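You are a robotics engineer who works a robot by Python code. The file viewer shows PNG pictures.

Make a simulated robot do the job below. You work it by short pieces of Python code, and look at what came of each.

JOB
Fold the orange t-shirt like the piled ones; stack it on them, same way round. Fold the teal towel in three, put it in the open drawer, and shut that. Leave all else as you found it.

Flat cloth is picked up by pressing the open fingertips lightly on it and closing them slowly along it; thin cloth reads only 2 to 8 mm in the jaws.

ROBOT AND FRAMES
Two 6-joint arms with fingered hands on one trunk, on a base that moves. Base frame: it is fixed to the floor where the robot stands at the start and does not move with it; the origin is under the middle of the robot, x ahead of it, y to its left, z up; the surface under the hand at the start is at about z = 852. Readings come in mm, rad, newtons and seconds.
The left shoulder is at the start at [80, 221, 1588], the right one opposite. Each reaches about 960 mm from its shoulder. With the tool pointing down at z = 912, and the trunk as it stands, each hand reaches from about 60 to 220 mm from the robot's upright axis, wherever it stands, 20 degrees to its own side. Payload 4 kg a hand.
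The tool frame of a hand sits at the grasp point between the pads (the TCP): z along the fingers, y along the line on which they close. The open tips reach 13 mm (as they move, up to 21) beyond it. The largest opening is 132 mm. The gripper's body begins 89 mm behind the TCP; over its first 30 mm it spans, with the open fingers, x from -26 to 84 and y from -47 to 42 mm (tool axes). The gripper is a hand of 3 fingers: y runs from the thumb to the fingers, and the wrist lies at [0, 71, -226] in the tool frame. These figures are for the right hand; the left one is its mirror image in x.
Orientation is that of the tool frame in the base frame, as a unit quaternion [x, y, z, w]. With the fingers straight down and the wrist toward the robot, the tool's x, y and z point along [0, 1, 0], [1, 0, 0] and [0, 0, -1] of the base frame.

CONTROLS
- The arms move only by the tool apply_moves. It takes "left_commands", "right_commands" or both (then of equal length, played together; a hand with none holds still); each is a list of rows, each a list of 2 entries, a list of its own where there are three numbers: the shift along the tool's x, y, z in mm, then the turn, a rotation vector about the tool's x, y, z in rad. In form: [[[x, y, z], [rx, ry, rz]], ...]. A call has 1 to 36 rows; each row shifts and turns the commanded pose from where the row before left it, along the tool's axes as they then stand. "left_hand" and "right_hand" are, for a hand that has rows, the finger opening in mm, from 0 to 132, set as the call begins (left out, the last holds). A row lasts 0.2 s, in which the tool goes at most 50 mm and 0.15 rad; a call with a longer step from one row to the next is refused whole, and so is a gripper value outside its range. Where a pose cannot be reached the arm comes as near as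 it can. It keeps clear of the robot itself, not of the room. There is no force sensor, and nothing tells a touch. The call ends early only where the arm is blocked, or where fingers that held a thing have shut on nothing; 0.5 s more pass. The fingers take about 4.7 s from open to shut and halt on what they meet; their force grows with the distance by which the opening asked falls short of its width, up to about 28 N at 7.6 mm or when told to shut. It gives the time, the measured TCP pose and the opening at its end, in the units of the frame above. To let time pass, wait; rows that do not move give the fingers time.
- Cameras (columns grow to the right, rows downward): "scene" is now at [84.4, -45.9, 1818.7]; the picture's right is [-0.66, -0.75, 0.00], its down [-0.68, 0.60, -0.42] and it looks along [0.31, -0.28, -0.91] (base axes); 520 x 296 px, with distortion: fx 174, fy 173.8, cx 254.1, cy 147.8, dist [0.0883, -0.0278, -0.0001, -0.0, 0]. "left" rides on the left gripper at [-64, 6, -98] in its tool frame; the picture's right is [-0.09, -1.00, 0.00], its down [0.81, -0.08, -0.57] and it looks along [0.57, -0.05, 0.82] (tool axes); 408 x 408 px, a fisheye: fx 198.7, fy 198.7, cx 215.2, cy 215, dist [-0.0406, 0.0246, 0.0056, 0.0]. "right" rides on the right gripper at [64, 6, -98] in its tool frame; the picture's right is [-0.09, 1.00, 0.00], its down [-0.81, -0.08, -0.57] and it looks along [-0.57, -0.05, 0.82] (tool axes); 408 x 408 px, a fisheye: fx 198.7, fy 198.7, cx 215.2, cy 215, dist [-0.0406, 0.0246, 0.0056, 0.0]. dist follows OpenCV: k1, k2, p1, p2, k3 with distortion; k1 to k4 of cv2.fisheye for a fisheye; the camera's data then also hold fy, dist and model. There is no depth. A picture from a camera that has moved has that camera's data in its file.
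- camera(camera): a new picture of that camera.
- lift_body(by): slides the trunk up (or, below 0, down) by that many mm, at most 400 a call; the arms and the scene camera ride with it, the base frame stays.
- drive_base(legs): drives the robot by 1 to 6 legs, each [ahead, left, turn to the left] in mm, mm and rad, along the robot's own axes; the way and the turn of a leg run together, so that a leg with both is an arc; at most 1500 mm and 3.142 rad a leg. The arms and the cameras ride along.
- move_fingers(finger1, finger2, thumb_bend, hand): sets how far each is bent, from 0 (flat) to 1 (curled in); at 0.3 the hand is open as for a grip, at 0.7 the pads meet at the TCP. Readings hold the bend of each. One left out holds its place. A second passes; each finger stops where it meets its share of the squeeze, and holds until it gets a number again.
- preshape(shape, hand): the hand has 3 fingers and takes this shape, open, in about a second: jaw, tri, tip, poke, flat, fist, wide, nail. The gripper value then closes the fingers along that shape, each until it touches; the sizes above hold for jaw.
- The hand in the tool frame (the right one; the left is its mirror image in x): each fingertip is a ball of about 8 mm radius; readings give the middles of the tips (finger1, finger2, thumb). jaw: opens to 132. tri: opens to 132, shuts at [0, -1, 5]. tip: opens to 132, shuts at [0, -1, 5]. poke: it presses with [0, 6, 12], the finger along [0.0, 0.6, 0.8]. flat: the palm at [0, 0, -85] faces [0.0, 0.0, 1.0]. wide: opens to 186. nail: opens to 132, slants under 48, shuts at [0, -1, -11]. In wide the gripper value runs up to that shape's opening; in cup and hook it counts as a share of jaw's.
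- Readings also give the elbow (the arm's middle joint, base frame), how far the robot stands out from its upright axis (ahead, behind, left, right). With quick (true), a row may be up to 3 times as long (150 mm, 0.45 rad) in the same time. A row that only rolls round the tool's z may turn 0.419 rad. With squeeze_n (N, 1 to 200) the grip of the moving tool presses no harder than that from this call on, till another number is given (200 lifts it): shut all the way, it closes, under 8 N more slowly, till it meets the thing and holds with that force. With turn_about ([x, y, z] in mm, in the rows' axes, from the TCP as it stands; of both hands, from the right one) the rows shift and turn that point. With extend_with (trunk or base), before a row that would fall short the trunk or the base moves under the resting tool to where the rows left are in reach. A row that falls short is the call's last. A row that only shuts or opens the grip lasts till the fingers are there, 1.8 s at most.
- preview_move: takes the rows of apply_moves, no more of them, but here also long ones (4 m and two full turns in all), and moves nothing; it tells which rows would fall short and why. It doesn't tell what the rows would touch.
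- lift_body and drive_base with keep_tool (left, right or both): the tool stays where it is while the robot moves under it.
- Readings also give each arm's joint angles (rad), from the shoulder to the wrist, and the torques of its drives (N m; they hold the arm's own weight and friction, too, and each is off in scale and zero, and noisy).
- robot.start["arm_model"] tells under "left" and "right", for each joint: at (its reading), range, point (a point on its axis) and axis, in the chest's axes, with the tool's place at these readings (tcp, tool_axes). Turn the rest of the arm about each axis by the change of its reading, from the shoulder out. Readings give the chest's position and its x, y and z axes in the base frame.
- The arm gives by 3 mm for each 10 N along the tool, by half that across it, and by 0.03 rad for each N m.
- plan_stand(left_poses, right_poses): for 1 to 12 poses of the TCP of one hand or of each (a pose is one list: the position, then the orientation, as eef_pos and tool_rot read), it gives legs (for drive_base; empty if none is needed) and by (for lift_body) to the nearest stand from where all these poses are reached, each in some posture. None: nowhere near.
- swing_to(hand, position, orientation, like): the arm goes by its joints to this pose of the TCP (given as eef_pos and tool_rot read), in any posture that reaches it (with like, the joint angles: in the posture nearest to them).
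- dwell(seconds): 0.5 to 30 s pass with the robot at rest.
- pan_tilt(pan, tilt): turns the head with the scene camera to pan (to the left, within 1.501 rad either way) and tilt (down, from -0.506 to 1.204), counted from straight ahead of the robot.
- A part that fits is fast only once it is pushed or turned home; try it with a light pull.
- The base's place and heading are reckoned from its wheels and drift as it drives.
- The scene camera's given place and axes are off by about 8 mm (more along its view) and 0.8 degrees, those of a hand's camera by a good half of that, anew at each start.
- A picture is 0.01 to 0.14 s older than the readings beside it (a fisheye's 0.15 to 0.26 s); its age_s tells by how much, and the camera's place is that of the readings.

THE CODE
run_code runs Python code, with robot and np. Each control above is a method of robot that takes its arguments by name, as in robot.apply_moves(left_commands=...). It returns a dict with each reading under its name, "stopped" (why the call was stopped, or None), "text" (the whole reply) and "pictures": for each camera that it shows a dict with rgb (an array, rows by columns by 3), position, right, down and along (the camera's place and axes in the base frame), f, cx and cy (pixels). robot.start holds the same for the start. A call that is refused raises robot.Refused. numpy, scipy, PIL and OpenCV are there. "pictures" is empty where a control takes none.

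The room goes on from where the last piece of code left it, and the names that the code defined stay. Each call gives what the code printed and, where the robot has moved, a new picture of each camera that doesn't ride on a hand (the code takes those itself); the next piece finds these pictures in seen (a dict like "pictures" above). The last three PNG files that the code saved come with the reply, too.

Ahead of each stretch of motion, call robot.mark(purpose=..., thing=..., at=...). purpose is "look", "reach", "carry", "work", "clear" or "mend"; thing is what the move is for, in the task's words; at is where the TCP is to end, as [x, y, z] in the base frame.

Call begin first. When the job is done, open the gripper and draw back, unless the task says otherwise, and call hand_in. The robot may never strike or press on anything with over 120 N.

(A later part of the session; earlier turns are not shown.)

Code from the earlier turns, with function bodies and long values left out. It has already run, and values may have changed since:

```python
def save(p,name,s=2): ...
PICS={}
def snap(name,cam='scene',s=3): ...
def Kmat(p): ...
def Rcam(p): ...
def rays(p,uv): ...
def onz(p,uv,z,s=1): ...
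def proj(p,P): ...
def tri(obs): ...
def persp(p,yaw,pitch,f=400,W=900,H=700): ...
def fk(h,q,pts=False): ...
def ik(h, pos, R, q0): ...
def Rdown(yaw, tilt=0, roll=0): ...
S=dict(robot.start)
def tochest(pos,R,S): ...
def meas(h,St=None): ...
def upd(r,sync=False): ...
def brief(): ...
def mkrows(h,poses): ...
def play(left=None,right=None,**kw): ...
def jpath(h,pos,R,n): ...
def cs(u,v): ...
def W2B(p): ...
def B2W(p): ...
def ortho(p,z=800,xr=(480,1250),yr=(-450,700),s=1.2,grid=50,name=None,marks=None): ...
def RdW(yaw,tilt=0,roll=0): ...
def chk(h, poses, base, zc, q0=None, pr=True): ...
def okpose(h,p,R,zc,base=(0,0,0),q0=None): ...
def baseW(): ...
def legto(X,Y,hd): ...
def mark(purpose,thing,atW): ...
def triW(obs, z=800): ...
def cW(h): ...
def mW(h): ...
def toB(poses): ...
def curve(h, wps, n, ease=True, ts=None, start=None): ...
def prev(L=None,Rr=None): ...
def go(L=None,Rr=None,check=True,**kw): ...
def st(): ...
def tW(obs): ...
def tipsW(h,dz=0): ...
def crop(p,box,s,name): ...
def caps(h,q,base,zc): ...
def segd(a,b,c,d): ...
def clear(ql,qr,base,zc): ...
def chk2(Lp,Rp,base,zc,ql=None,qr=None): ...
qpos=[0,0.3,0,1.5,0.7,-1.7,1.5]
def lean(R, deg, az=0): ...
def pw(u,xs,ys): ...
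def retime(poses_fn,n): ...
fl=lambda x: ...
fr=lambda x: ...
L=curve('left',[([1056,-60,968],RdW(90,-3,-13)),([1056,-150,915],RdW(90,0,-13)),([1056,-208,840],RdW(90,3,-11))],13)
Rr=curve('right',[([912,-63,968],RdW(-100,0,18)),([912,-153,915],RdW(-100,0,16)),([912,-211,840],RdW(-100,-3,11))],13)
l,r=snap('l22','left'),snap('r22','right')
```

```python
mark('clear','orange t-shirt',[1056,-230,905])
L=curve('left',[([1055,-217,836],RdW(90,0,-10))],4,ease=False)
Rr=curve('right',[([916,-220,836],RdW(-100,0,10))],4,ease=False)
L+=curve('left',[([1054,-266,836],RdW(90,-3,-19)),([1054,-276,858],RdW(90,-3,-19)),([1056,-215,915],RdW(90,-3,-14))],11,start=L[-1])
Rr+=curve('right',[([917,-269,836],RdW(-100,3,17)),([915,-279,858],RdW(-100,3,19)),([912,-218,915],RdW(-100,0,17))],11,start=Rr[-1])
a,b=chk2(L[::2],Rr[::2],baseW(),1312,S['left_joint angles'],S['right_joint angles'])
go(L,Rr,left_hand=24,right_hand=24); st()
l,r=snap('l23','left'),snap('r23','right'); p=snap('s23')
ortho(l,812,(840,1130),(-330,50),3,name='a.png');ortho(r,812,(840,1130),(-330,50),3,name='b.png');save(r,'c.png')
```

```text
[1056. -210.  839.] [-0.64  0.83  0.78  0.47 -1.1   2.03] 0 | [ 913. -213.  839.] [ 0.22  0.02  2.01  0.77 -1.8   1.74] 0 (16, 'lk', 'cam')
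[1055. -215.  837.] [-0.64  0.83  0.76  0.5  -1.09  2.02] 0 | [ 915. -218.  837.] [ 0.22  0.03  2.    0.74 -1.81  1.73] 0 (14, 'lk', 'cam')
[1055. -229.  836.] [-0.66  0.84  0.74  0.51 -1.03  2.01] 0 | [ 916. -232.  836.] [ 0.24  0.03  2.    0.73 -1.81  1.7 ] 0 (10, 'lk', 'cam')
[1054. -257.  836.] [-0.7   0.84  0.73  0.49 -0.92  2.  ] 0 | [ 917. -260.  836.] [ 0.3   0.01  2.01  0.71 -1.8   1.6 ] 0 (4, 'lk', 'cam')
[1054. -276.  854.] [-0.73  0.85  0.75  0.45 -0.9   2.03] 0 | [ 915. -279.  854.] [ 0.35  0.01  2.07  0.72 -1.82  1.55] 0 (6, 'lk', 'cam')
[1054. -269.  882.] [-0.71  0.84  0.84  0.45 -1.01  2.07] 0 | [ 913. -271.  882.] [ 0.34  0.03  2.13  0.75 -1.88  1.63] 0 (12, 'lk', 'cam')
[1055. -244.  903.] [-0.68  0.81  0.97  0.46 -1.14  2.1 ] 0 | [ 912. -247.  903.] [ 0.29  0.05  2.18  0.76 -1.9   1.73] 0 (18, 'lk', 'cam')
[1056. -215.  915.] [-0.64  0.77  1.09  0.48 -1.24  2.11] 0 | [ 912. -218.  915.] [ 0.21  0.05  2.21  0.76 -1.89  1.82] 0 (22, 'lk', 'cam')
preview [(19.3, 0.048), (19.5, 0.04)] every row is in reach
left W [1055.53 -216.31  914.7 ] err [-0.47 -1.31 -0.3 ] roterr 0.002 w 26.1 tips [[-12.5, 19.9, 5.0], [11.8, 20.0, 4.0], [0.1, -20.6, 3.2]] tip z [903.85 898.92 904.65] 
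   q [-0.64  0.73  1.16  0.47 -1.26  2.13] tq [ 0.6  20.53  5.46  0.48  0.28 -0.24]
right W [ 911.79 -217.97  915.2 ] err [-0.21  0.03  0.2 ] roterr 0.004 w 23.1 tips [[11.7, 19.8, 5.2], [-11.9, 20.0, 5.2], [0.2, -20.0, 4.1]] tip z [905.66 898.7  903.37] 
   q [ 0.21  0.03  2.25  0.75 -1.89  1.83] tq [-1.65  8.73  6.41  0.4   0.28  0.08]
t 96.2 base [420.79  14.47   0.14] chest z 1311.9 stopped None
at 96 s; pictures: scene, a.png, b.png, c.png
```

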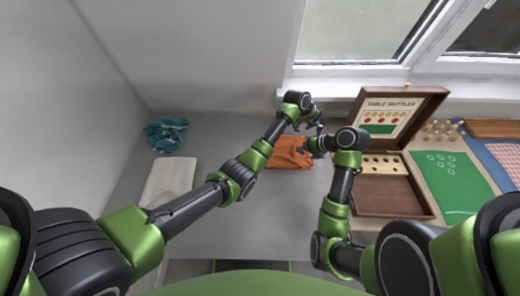

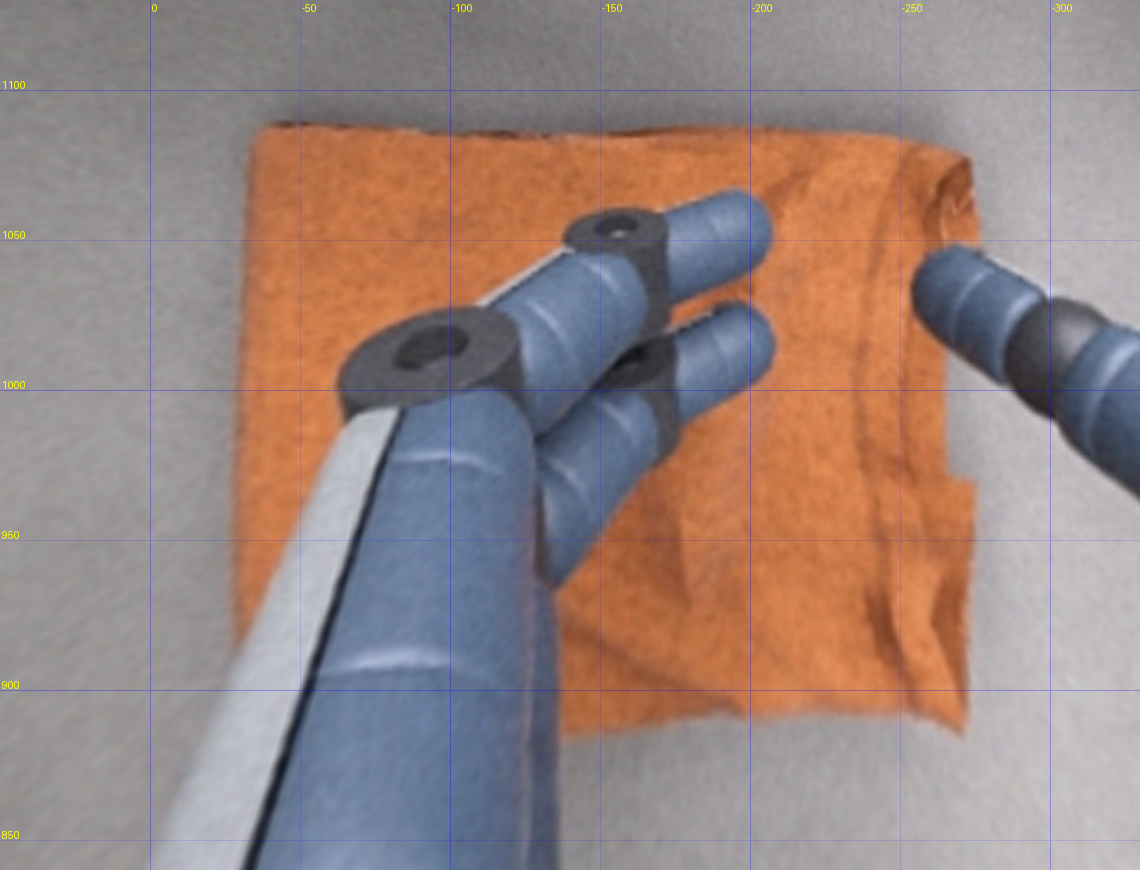

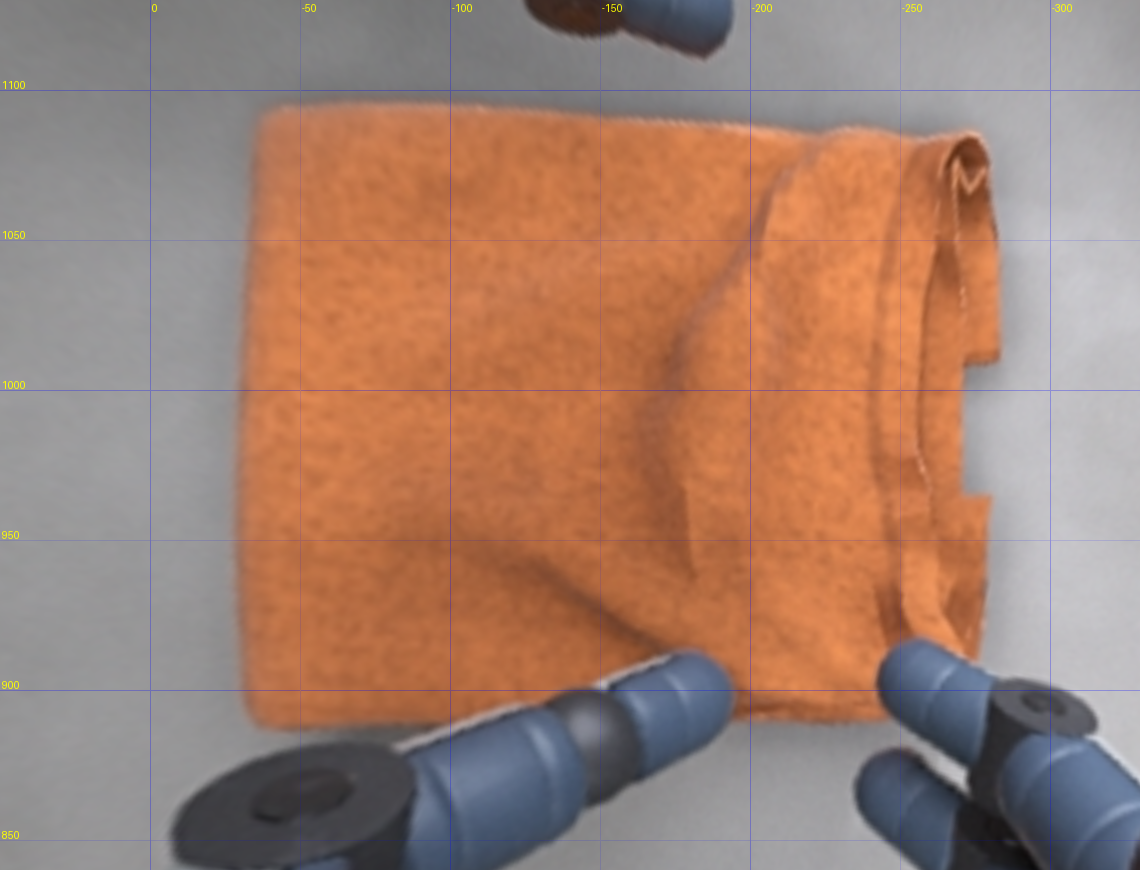

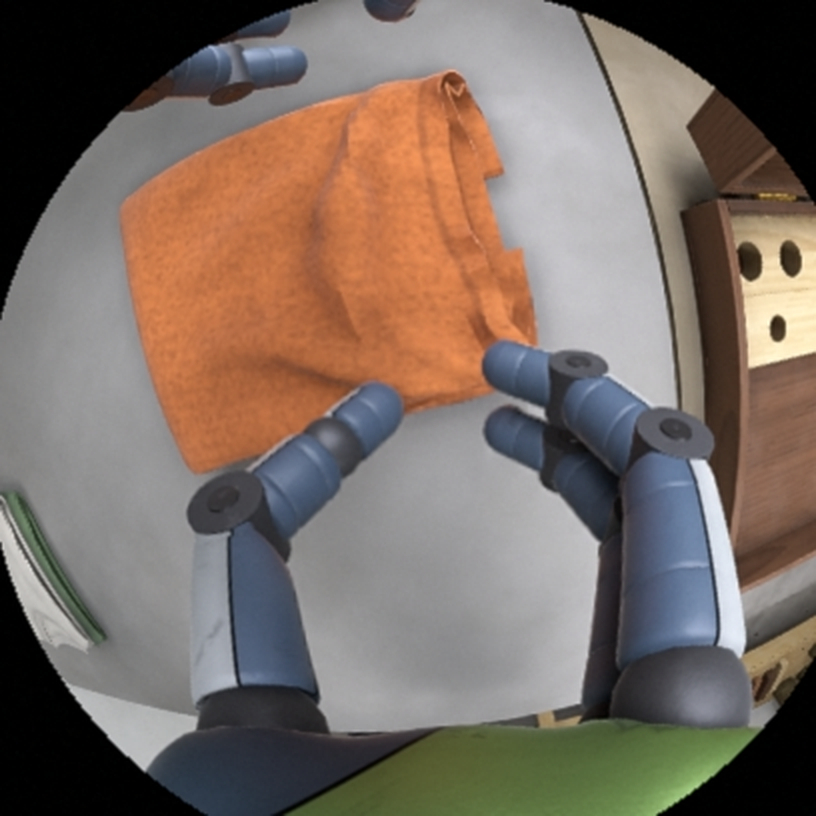

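```python
def pair(c,al,ll=0,lr=0,azl=0,azr=0,yl=84,yr=-100,d=(69,75)):
    e=np.array([np.cos(np.radians(al)),np.sin(np.radians(al)),0]); c=np.array(c,float)
    return (c+d[0]*e,lean(RdW(yl+al),ll,azl)),(c-d[1]*e,lean(RdW(yr+al),lr,azr))
def show(prs,base,zc): return chk2([p[0] for p in prs],[p[1] for p in prs],base,zc,qpos,qpos)
b0=baseW()
show([pair([987,-48,814],0),pair([987,-66,814],0),pair([987,-80,925],0,8,14)],b0,1312)
print()
b1=(b0[0],b0[1],30)
show([pair([958,215,1065],30,8,14,30,30),pair([850,300,1070],60,5,20,30,50),pair([700,370,1065],91.5,0,28,30,65),pair([740,372,1010],91.5,0,22,30,65),pair([820,374,930],91.5,0,14,30,60),pair([898,377,852],91.5,0,4,30,55),pair([955,378,852],91.5,0,10,30,55)],b1,1452)
```

```text
[1056.  -48.  814.] [-0.37  0.67  1.    0.67 -1.49  1.83] 0 | [912. -48. 814.] [-0.21  0.11  1.84  0.64 -1.64  2.11] 0 (25, 'lk', 'cam')
[1056.  -66.  814.] [-0.39  0.69  0.96  0.67 -1.45  1.84] 0 | [912. -66. 814.] [-0.17  0.11  1.85  0.66 -1.66  2.08] 0 (25, 'lk', 'cam')
[1056.  -80.  925.] [-0.43  0.67  1.32  0.6  -1.61  1.99] 0 | [912. -80. 925.] [-0.15  0.09  2.2   0.63 -1.76  2.11] 0 (30, 'lk', 'cam')

[1018.  250. 1065.] [-0.43  0.67  1.33  0.6  -1.61  2.  ] 0 | [ 893.  178. 1065.] [-0.15  0.09  2.2   0.63 -1.76  2.11] 0 (30, 'lk', 'cam')
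[ 884.  360. 1070.] [-0.2   0.35  1.87  0.54 -1.68  2.37] 0 | [ 812.  235. 1070.] [-0.36  0.08  2.22  0.73 -1.86  1.83] 0 (49, 'lk', 'cam')
[ 698.  439. 1065.] [ 0.14  0.03  2.31  0.46 -1.77  2.62] 0 | [ 702.  295. 1065.] [-0.66  0.07  2.21  0.69 -1.89  1.53] 0 (70, 'lk', 'cam')
[ 738.  441. 1010.] [ 0.08  0.03  2.12  0.41 -1.58  2.59] 0 | [ 742.  297. 1010.] [-0.57  0.1   2.    0.72 -1.9   1.42] 0 (58, 'lk', 'cam')
[818. 443. 930.] [-0.02  0.13  1.75  0.37 -1.29  2.57] 0 | [822. 299. 930.] [-0.43  0.23  1.62  0.68 -1.89  1.23] 0 (43, 'lk', 'cam')
[896. 446. 852.] [-0.09  0.32  1.28  0.38 -1.    2.52] 0 | [900. 302. 852.] [-0.33  0.51  0.99  0.6  -1.81  1.03] 0 (29, 'lk', 'cam')
[953. 447. 852.] [-0.14  0.49  1.01  0.38 -0.89  2.53] 0 | [957. 303. 852.] [-0.25  0.57  0.88  0.58 -1.73  0.88] 0 (36, 'lk', 'cam')
at 96 s; pictures: none, as the robot has not moved
```

```python
L=curve('left',[([1058,-100,895],RdW(86,-4,-6)),([1058,-52,858],RdW(84,-5,0))],9)
Rr=curve('right',[([914,-97,895],RdW(-100,2,7)),([916,-48,858],RdW(-100,4,0))],9)
a,b=chk2(L[::2],Rr[::2],baseW(),1312,S['left_joint angles'],S['right_joint angles'])
mark('reach','orange t-shirt',[1058,-52,814])
go(L,Rr,left_hand=40,right_hand=40); st()
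l,r=snap('l24','left'),snap('r24','right')
ortho(l,812,(860,1110),(-130,40),3.5,name='a.png',marks=list(tipsW('left'))+list(tipsW('right')))
ortho(r,812,(860,1110),(-130,40),3.5,name='b.png',marks=list(tipsW('left'))+list(tipsW('right')))
save(l,'c.png')
```

```text
[1056. -200.  915.] [-0.61  0.75  1.12  0.51 -1.27  2.09] 0 | [ 912. -203.  915.] [ 0.17  0.06  2.21  0.74 -1.89  1.86] 0 (22, 'lk', 'cam')
[1057. -160.  910.] [-0.54  0.71  1.19  0.58 -1.37  2.06] 0 | [ 913. -161.  910.] [ 0.04  0.08  2.18  0.68 -1.87  1.97] 0 (22, 'lk', 'cam')
[1058. -114.  899.] [-0.46  0.68  1.22  0.65 -1.47  2.  ] 0 | [ 914. -113.  900.] [-0.09  0.11  2.11  0.63 -1.84  2.08] 0 (22, 'lk', 'cam')
[1058.  -75.  881.] [-0.39  0.67  1.18  0.72 -1.53  1.94] 0 | [915. -73. 881.] [-0.19  0.16  2.01  0.6  -1.8   2.16] 0 (22, 'lk', 'cam')
[1058.  -52.  858.] [-0.34  0.67  1.11  0.76 -1.56  1.88] 0 | [916. -48. 858.] [-0.24  0.18  1.9   0.58 -1.77  2.2 ] 0 (23, 'lk', 'cam')
preview [(23.6, 0.04), (24.5, 0.046)] every row is in reach
left W [1057.66  -52.3   857.9 ] err [-0.34 -0.3  -0.1 ] roterr 0.003 w 41.4 tips [[-11.7, 28.1, 4.8], [11.7, 27.7, 5.0], [1.2, -29.6, 4.2]] tip z [842.75 842.6  848.2 ] 
   q [-0.34  0.64  1.18  0.76 -1.58  1.9 ] tq [ 0.3  17.84  5.27  0.62  0.09 -0.24]
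right W [916.24 -47.35 858.4 ] err [0.24 0.65 0.4 ] roterr 0.006 w 38.8 tips [[12.0, 28.2, 4.8], [-12.0, 27.1, 4.7], [0.2, -28.9, 4.1]] tip z [847.5  847.66 844.31] 
   q [-0.26  0.17  1.94  0.57 -1.77  2.22] tq [-1.25 11.45  6.07  0.36  0.31  0.09]
t 98.5 base [420.79  14.47   0.14] chest z 1312.0 stopped None
at 99 s; pictures: scene, a.png, b.png, c.png
```

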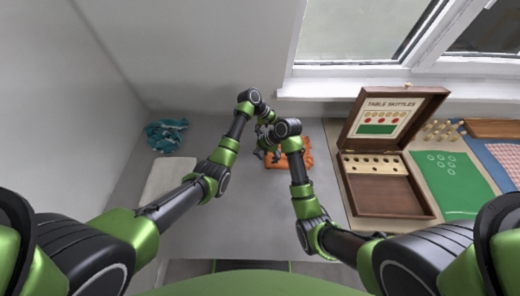

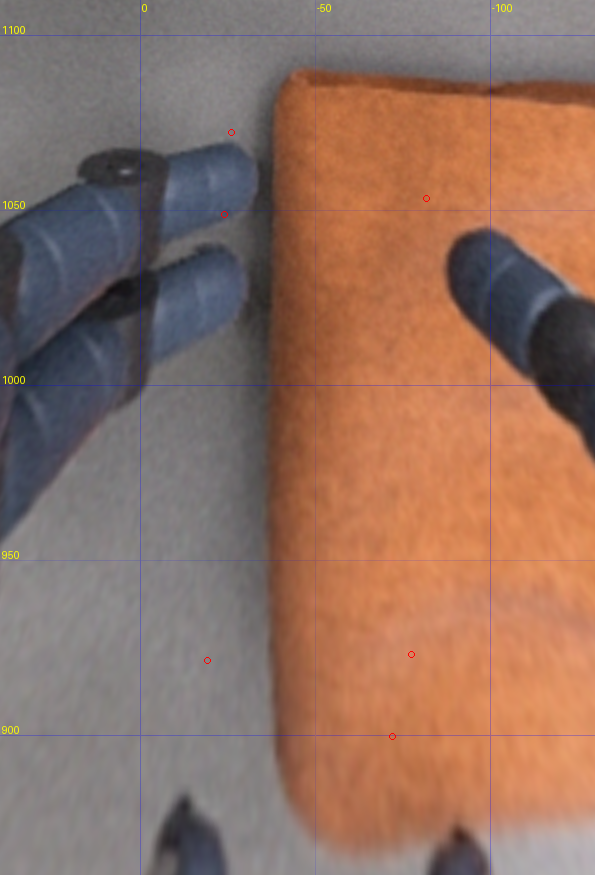

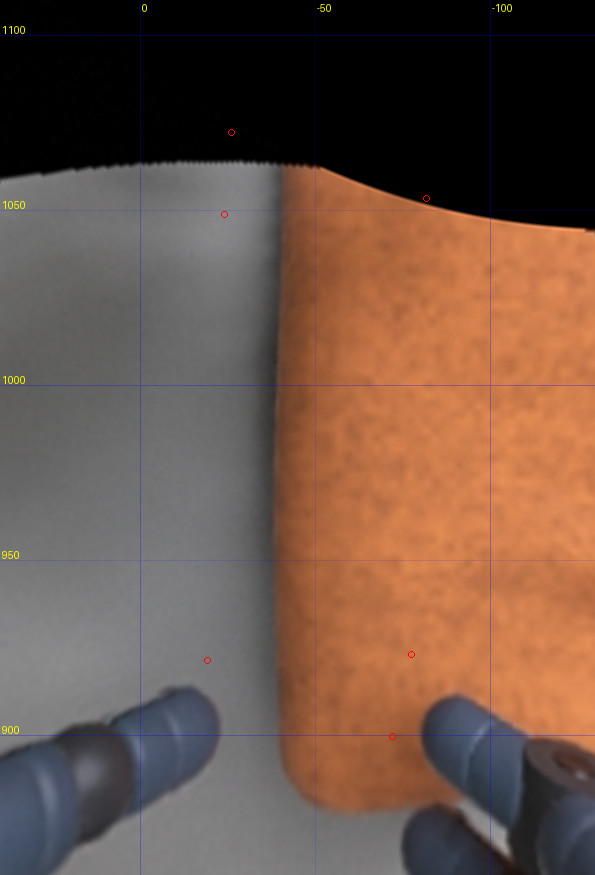

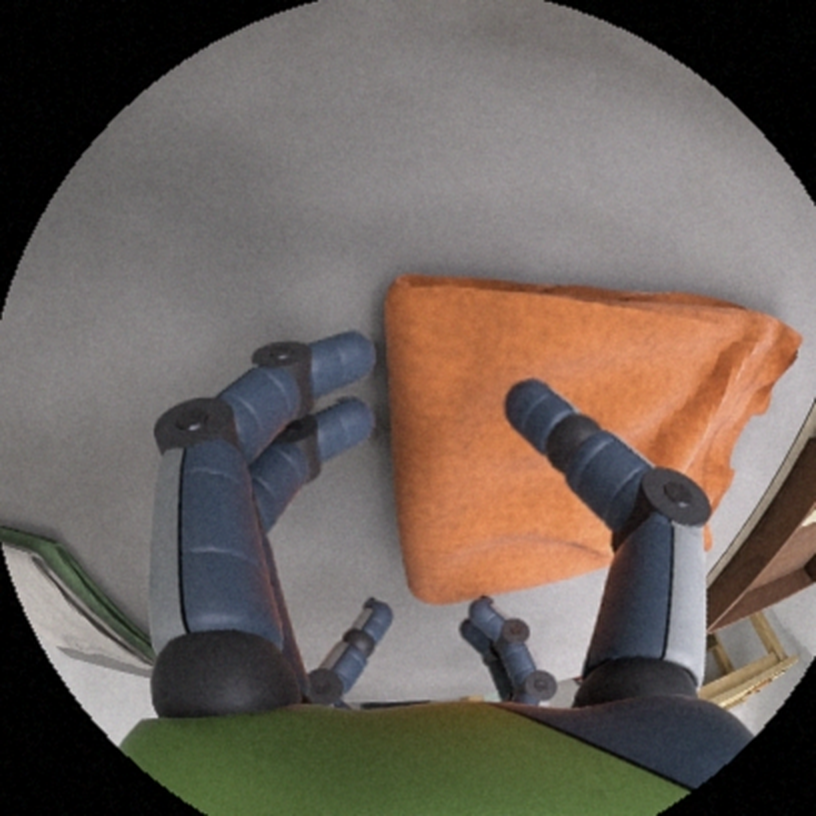

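```python
L=curve('left',[([1058,-56,813],RdW(84,-5))],6)
Rr=curve('right',[([916,-57,813],RdW(-100,5))],6)
go(L,Rr); st()
mark('carry','orange t-shirt',[898,377,852])
L=curve('left',[([1057,-70,813],RdW(84,-5))],6,ease=False)
Rr=curve('right',[([914,-71,813],RdW(-100,5))],6,ease=False)
go(L+[L[-1]]*2,Rr+[Rr[-1]]*2,check=False,left_hand=0,right_hand=0); st()
l,r=snap('l25','left'),snap('r25','right')
```

```text
preview [(9.2, 0.0), (9.4, 0.004)] every row is in reach
left W [1058.08  -57.3   817.2 ] err [ 0.08 -1.3   4.2 ] roterr 0.011 w 40.7 tips [[-12.2, 29.1, 4.5], [11.7, 27.7, 5.0], [0.3, -28.4, 4.2]] tip z [801.98 801.48 807.76] 
   q [-0.35  0.63  1.06  0.77 -1.49  1.82] tq [ 0.58 14.6   3.08 -0.08  0.08 -0.3 ]
right W [916.23 -55.64 818.1 ] err [0.23 1.36 5.1 ] roterr 0.006 w 39.2 tips [[11.9, 27.0, 4.8], [-12.4, 27.3, 5.2], [0.2, -28.9, 4.1]] tip z [807.81 807.49 803.33] 
   q [-0.25  0.13  1.86  0.55 -1.69  2.15] tq [-1.5   6.75  2.14 -0.27  0.07 -0.09]
t 100.4 base [420.79  14.47   0.14] chest z 1312.3 stopped None
left W [1058.09  -69.99  818.2 ] err [1.09 0.01 5.2 ] roterr 0.011 w 6.9 tips [[-12.8, 6.5, 6.8], [12.6, 7.4, 6.0], [0.3, -19.2, 4.0]] tip z [802.88 803.44 808.07] 
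   q [-0.36  0.65  1.03  0.76 -1.46  1.83] tq [-1.2  13.33  1.61 -0.01  0.42 -0.36]
right W [915.09 -69.31 818.3 ] err [1.09 1.69 5.3 ] roterr 0.005 w 10.7 tips [[12.4, 10.3, 4.1], [-11.7, 10.7, 3.1], [0.0, -10.3, 2.9]] tip z [807.13 808.22 806.47] 
   q [-0.21  0.12  1.87  0.56 -1.71  2.12] tq [-1.07  6.69  2.82 -0.09  0.22 -0.06]
t 102.5 base [420.76  14.57   0.14] chest z 1312.0 stopped None
at 103 s; pictures: scene, l25.png, r25.png
```

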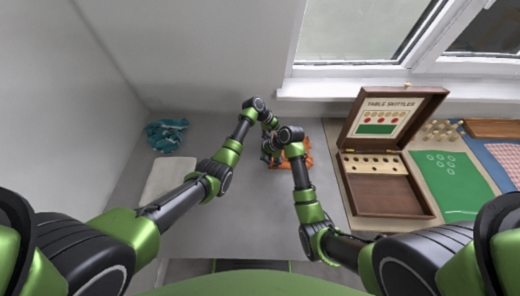

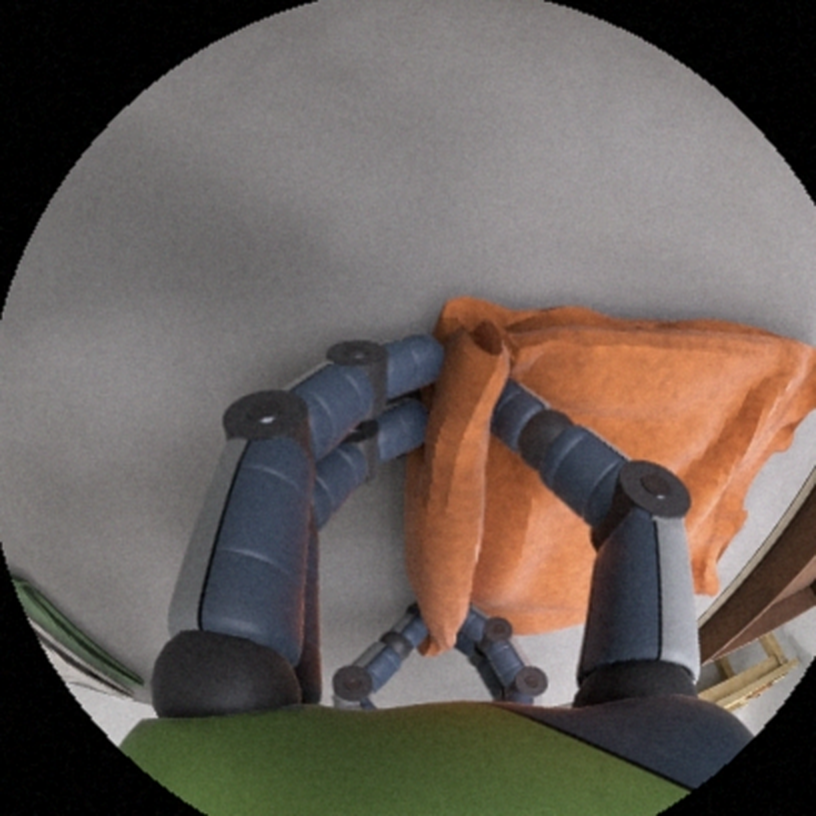

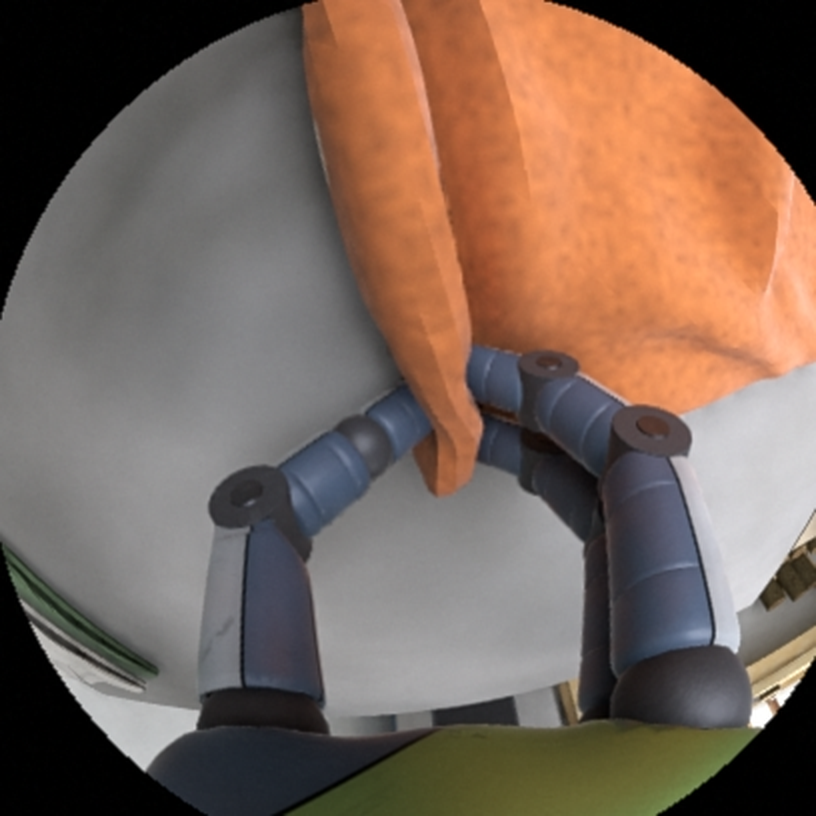

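```python
pl,pr=pair([988,-85,930],0,8,14,d=(69,74))
L=curve('left',[([1057,-72,840],RdW(84,-4)),pl],8)
Rr=curve('right',[([914,-73,840],RdW(-100,4,2)),pr],8)
go(L,Rr); st()
snap('l26','left'),snap('r26','right')
if min(S['left_width'],S['right_width'])>2:
    upd(robot.lift_body(by=140),True); st()
    snap('l27','left'),snap('r27','right'); snap('s27')
```

```text
preview [(18.3, 0.033), (18.3, 0.047)] every row is in reach
left W [1057.07  -85.72  930.1 ] err [ 0.07 -0.72  0.1 ] roterr 0.005 w 7.2 tips [[-12.4, 2.9, 6.5], [12.1, 2.6, 4.4], [-0.3, -16.8, 2.1]] tip z [917.41 916.12 919.78] 
   q [-0.45  0.66  1.37  0.6  -1.64  2.02] tq [ 0.19 19.8   5.71  0.35  0.49 -0.41]
right W [914.96 -84.24 930.1 ] err [0.96 0.76 0.1 ] roterr 0.004 w 10.4 tips [[11.3, 10.3, 3.0], [-11.7, 10.7, 3.1], [0.0, -10.3, 2.9]] tip z [921.49 915.9  919.67] 
   q [-0.16  0.09  2.24  0.63 -1.78  2.12] tq [-1.64  9.17  5.92  0.29  0.3   0.03]
t 105.4 base [420.79  14.47   0.14] chest z 1311.9 stopped None
left W [1057.77  -85.6  1069.3 ] err [0. 0. 0.] roterr 0.0 w 7.0 tips [[-12.4, 2.9, 6.5], [12.1, 2.6, 4.4], [-0.3, -16.8, 2.1]] tip z [1056.61 1055.31 1059.02] 
   q [-0.44  0.66  1.37  0.6  -1.63  2.01] tq [ 0.09 20.09  5.94  0.46  0.33 -0.31]
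right W [ 915.02  -84.43 1069.5 ] err [0. 0. 0.] roterr 0.0 w 10.4 tips [[11.3, 10.3, 3.0], [-11.7, 10.7, 3.1], [0.0, -10.3, 2.9]] tip z [1060.85 1055.32 1059.09] 
   q [-0.16  0.08  2.24  0.63 -1.78  2.12] tq [-1.05  9.39  6.07  0.44  0.22  0.03]
t 108.0 base [420.79  14.47   0.14] chest z 1452.1 stopped None
at 109 s; pictures: scene, l27.png, r27.png, s27.png
```

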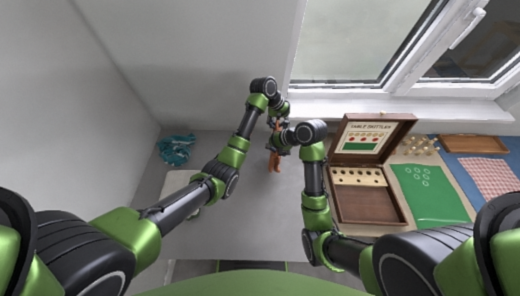

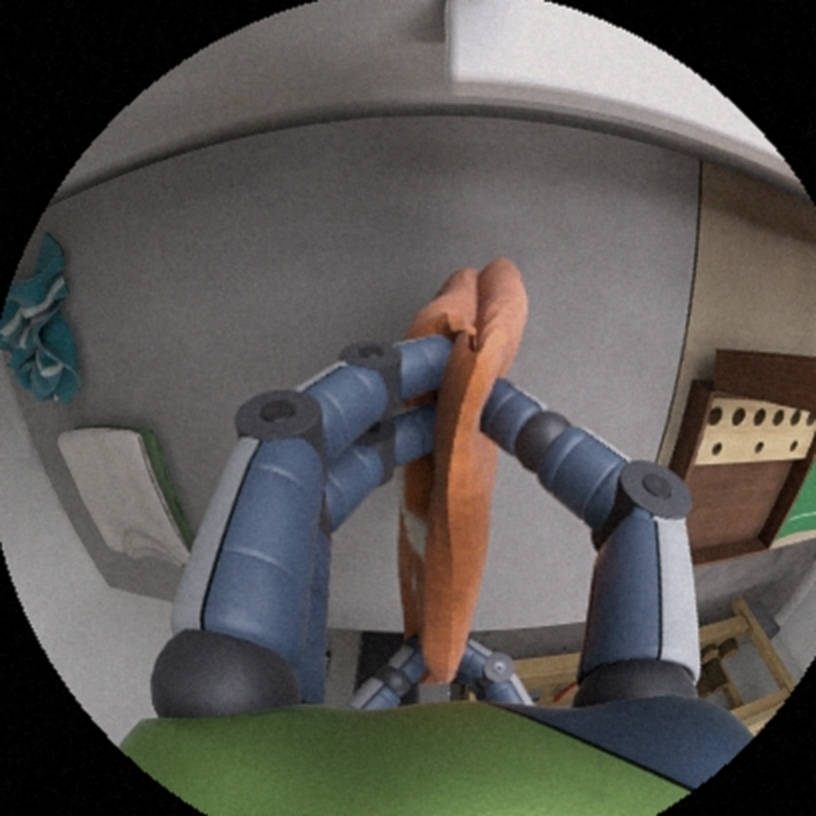

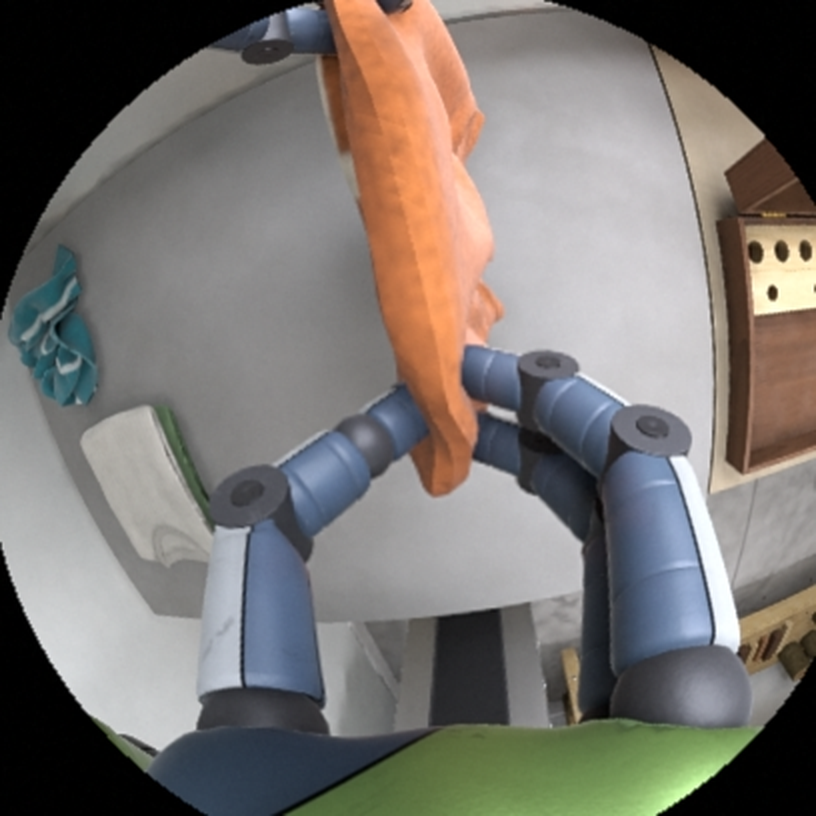

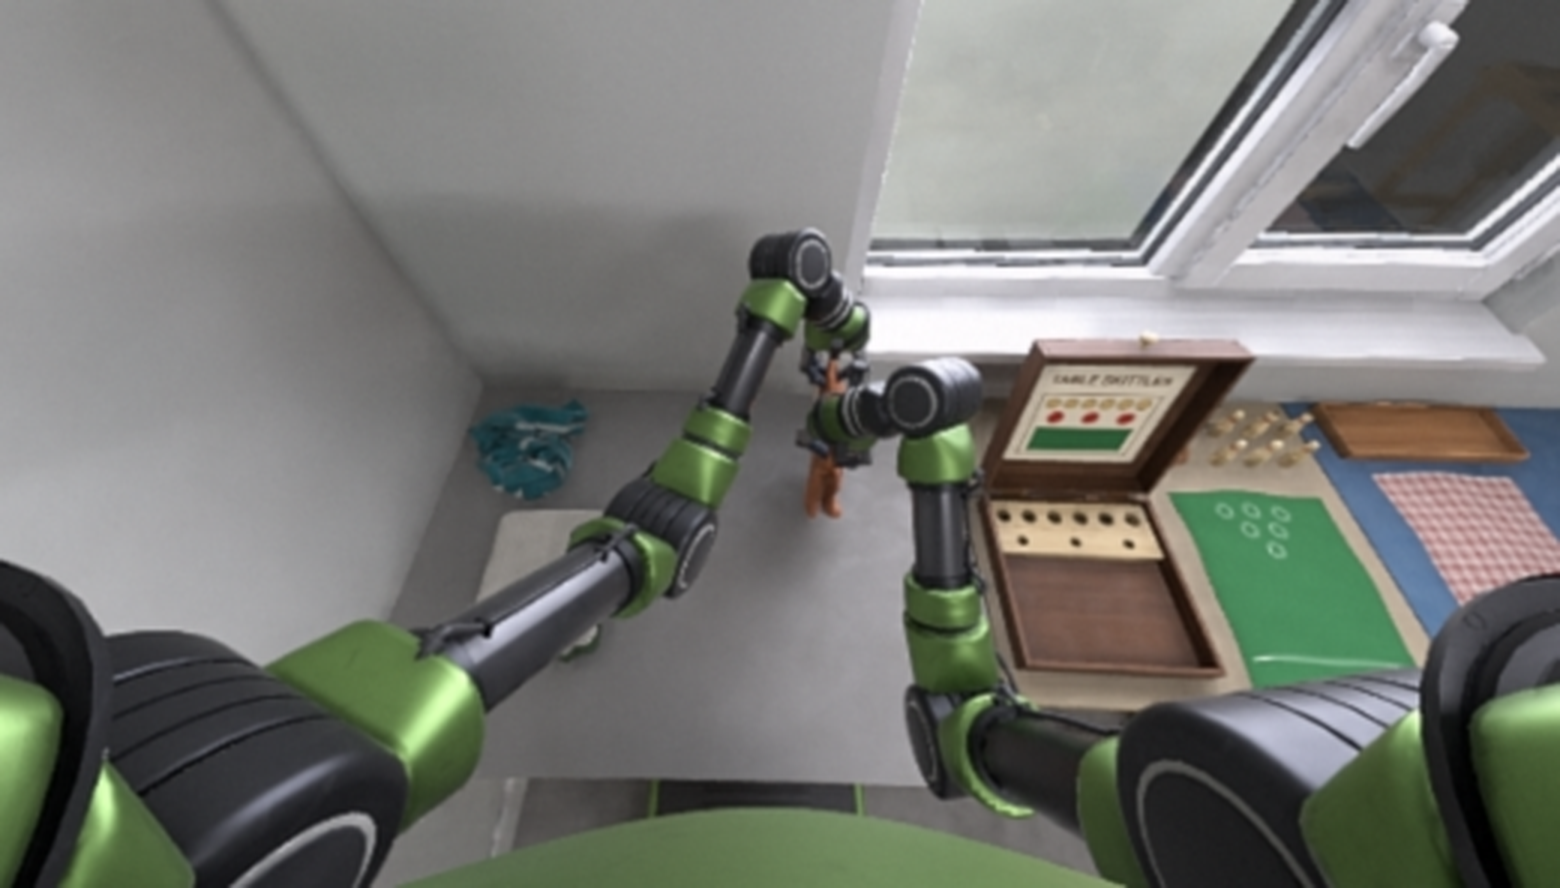

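```python
upd(robot.drive_base(legs=[[0,0,float(np.radians(30))]]),True); st()
wp=[pair([850,295,1074],61,5,20,30,50,d=(69,74)),pair([715,364,1072],91.5,0,28,30,65,d=(69,74))]
def curve2(wp,n,**k):
    # rigid pair: interpolate centre and direction so the spacing stays
    L=curve('left',[w[0] for w in wp],n,ts=k.get('ts',list(range(len(wp)+1)))); Rr=curve('right',[w[1] for w in wp],n,ts=k.get('ts',list(range(len(wp)+1))))
    d0=np.linalg.norm(cW('left')[0]-cW('right')[0]); d1=np.linalg.norm(wp[-1][0][0]-wp[-1][1][0]); Lo=[];Ro=[]
    for i,((a,Ra),(b,Rb)) in enumerate(zip(L,Rr)):
        c=(a+b)/2; e=(a-b)/np.linalg.norm(a-b); d=d0+(d1-d0)*(i+1)/n
        Lo.append((c+e*d/2,Ra)); Ro.append((c-e*d/2,Rb))
    return Lo,Ro
L,Rr=curve2(wp,14)
a,b=chk2(L[1::2],Rr[1::2],baseW(),1452,S['left_joint angles'],S['right_joint angles'])
go(L,Rr); st()
l,r=snap('l28','left'),snap('r28','right'); p=snap('s28')
```

```text
left W [1023.08  241.59 1070.  ] err [0. 0. 0.] roterr 0.0 w 7.0 tips [[-11.7, 3.5, 5.5], [12.1, 2.6, 4.4], [-0.3, -16.8, 2.1]] tip z [1058.24 1056.01 1059.68] 
   q [-0.45  0.66  1.37  0.6  -1.63  2.01] tq [ 1.53 19.7   5.17  0.27  0.55 -0.23]
right W [ 898.6   171.77 1070.1 ] err [0. 0. 0.] roterr 0.0 w 10.1 tips [[11.3, 10.3, 3.0], [-12.5, 8.9, 3.0], [0.0, -10.3, 2.9]] tip z [1061.47 1055.84 1059.71] 
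   q [-0.16  0.08  2.24  0.63 -1.78  2.12] tq [-0.88  8.87  5.27  0.49  0.33  0.01]
t 110.6 base [423.92  12.84  30.18] chest z 1452.2 stopped None
[ 998.  268. 1071.] [-0.4   0.61  1.46  0.59 -1.63  2.09] 0 | [ 882.  183. 1071.] [-0.18  0.09  2.23  0.67 -1.79  2.05] 0 (32, 'lk', 'cam')
[ 959.  302. 1073.] [-0.34  0.51  1.63  0.57 -1.65  2.21] 0 | [ 859.  200. 1073.] [-0.23  0.08  2.24  0.7  -1.82  1.97] 0 (38, 'lk', 'cam')
[ 910.  338. 1074.] [-0.25  0.4   1.81  0.54 -1.67  2.34] 0 | [ 830.  220. 1074.] [-0.31  0.08  2.24  0.73 -1.86  1.88] 0 (45, 'lk', 'cam')
[ 855.  372. 1074.] [-0.16  0.29  1.97  0.51 -1.7   2.46] 0 | [ 798.  241. 1074.] [-0.4   0.07  2.24  0.74 -1.89  1.77] 0 (52, 'lk', 'cam')
[ 800.  400. 1074.] [-0.06  0.2   2.12  0.48 -1.73  2.55] 0 | [ 766.  261. 1074.] [-0.49  0.07  2.24  0.74 -1.9   1.67] 0 (59, 'lk', 'cam')
[ 750.  420. 1073.] [ 0.03  0.12  2.23  0.45 -1.76  2.62] 0 | [ 738.  278. 1073.] [-0.57  0.07  2.23  0.73 -1.92  1.58] 0 (65, 'lk', 'cam')
[ 713.  433. 1072.] [ 0.11  0.06  2.3   0.44 -1.78  2.65] 0 | [ 717.  290. 1072.] [-0.63  0.08  2.21  0.72 -1.93  1.52] 0 (69, 'lk', 'cam')
preview [(32.3, 0.098), (19.5, 0.098)] every row is in reach
left W [ 712.86  433.98 1071.  ] err [-0.34  1.01 -1.  ] roterr 0.007 w 7.0 tips [[-12.2, 3.1, 6.0], [12.1, 2.6, 4.4], [-0.3, -16.8, 2.1]] tip z [1057.   1058.59 1060.95] 
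   q [ 0.12  0.05  2.32  0.46 -1.78  2.64] tq [ 1.04  8.69  4.18 -0.01  0.56 -0.32]
right W [ 716.49  290.97 1072.  ] err [-0.45  0.94  0.  ] roterr 0.005 w 9.6 tips [[11.3, 10.3, 3.0], [-12.5, 8.9, 3.0], [-0.1, -8.7, 1.4]] tip z [1067.75 1056.92 1061.58] 
   q [-0.64  0.08  2.22  0.71 -1.93  1.53] tq [-0.71  8.81  6.34  0.3   0.07 -0.06]
t 115.0 base [423.89  12.93  30.18] chest z 1452.2 stopped None
at 115 s; pictures: scene, l28.png, r28.png, s28.png
```

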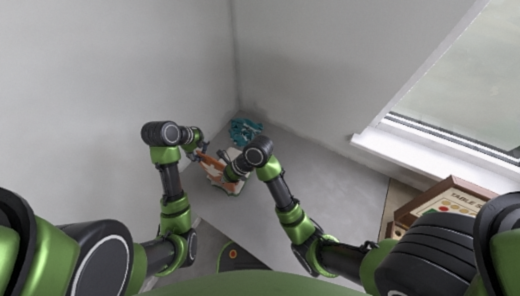

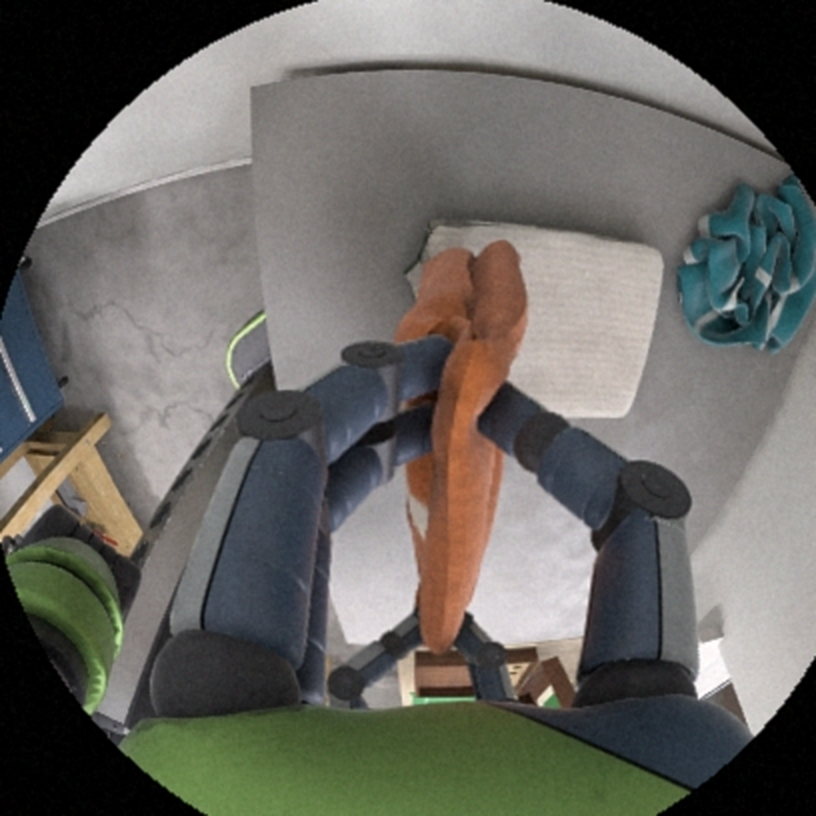

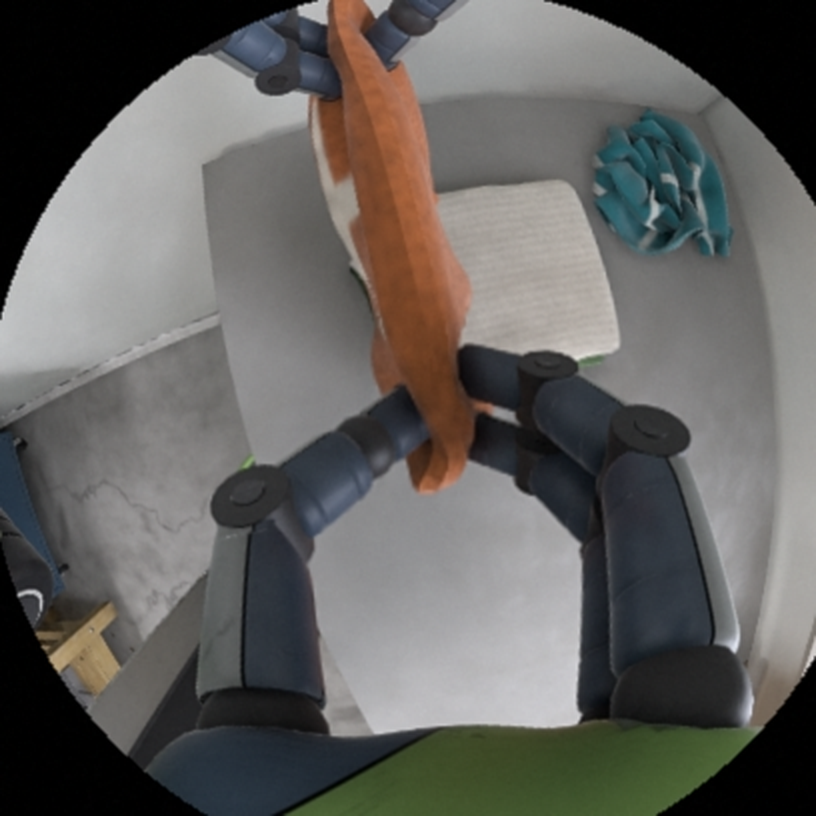

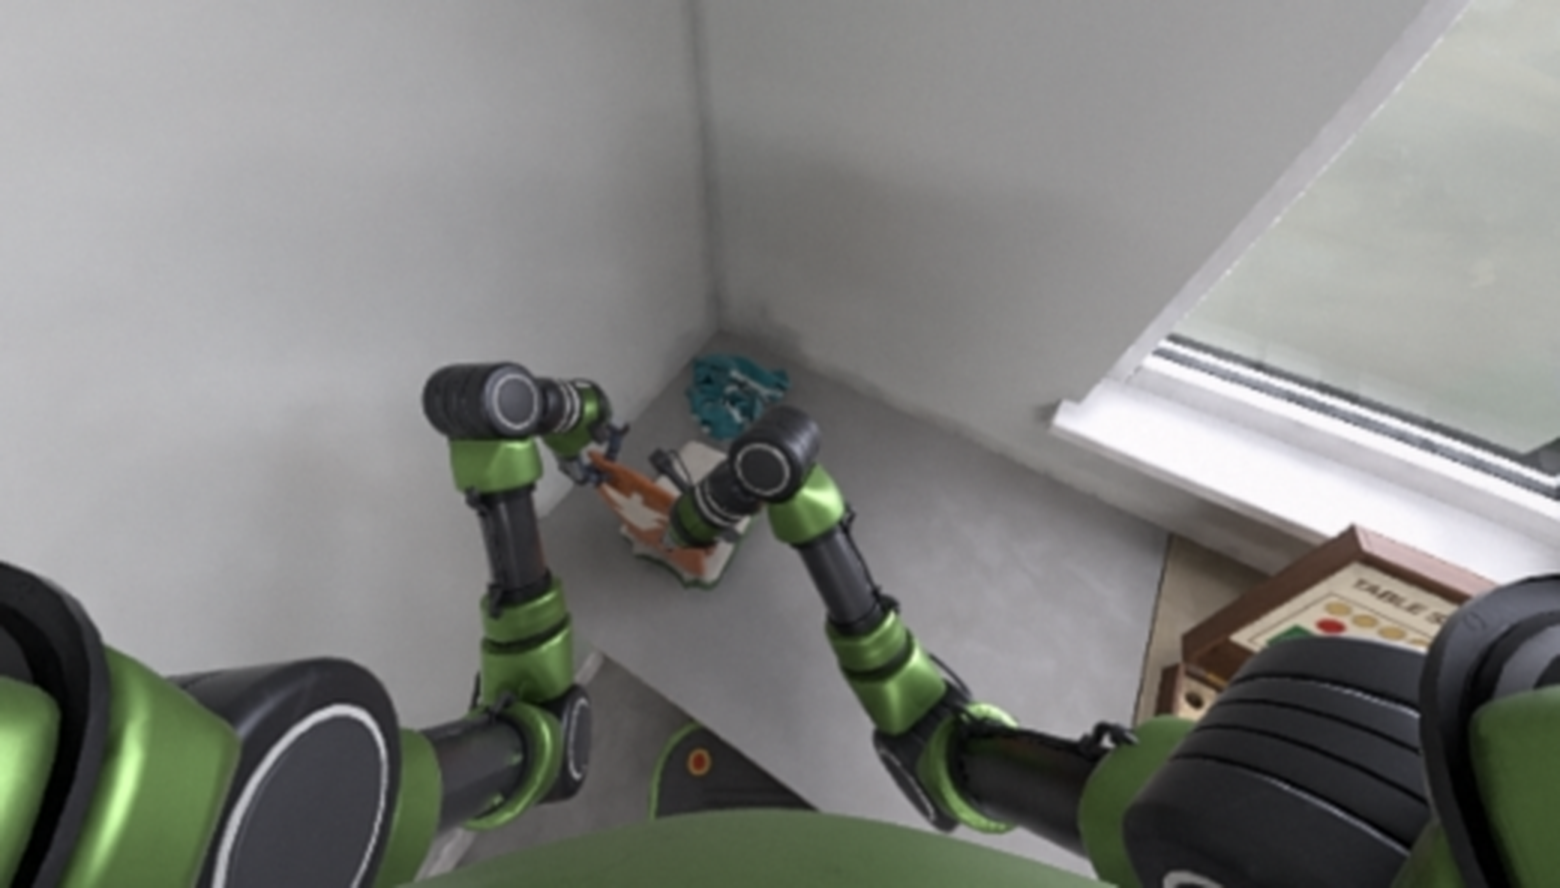

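```python
l28,r28,s28=PICS['l28'],PICS['r28'],PICS['s28']
ortho(l28,828,(640,1000),(230,540),2.4,name='a.png');ortho(r28,828,(640,1000),(230,540),2.4,name='b.png')
crop(s28,(180,130,270,205),12,'c.png')
```

```text
at 115 s; pictures: a.png, b.png, c.png
```

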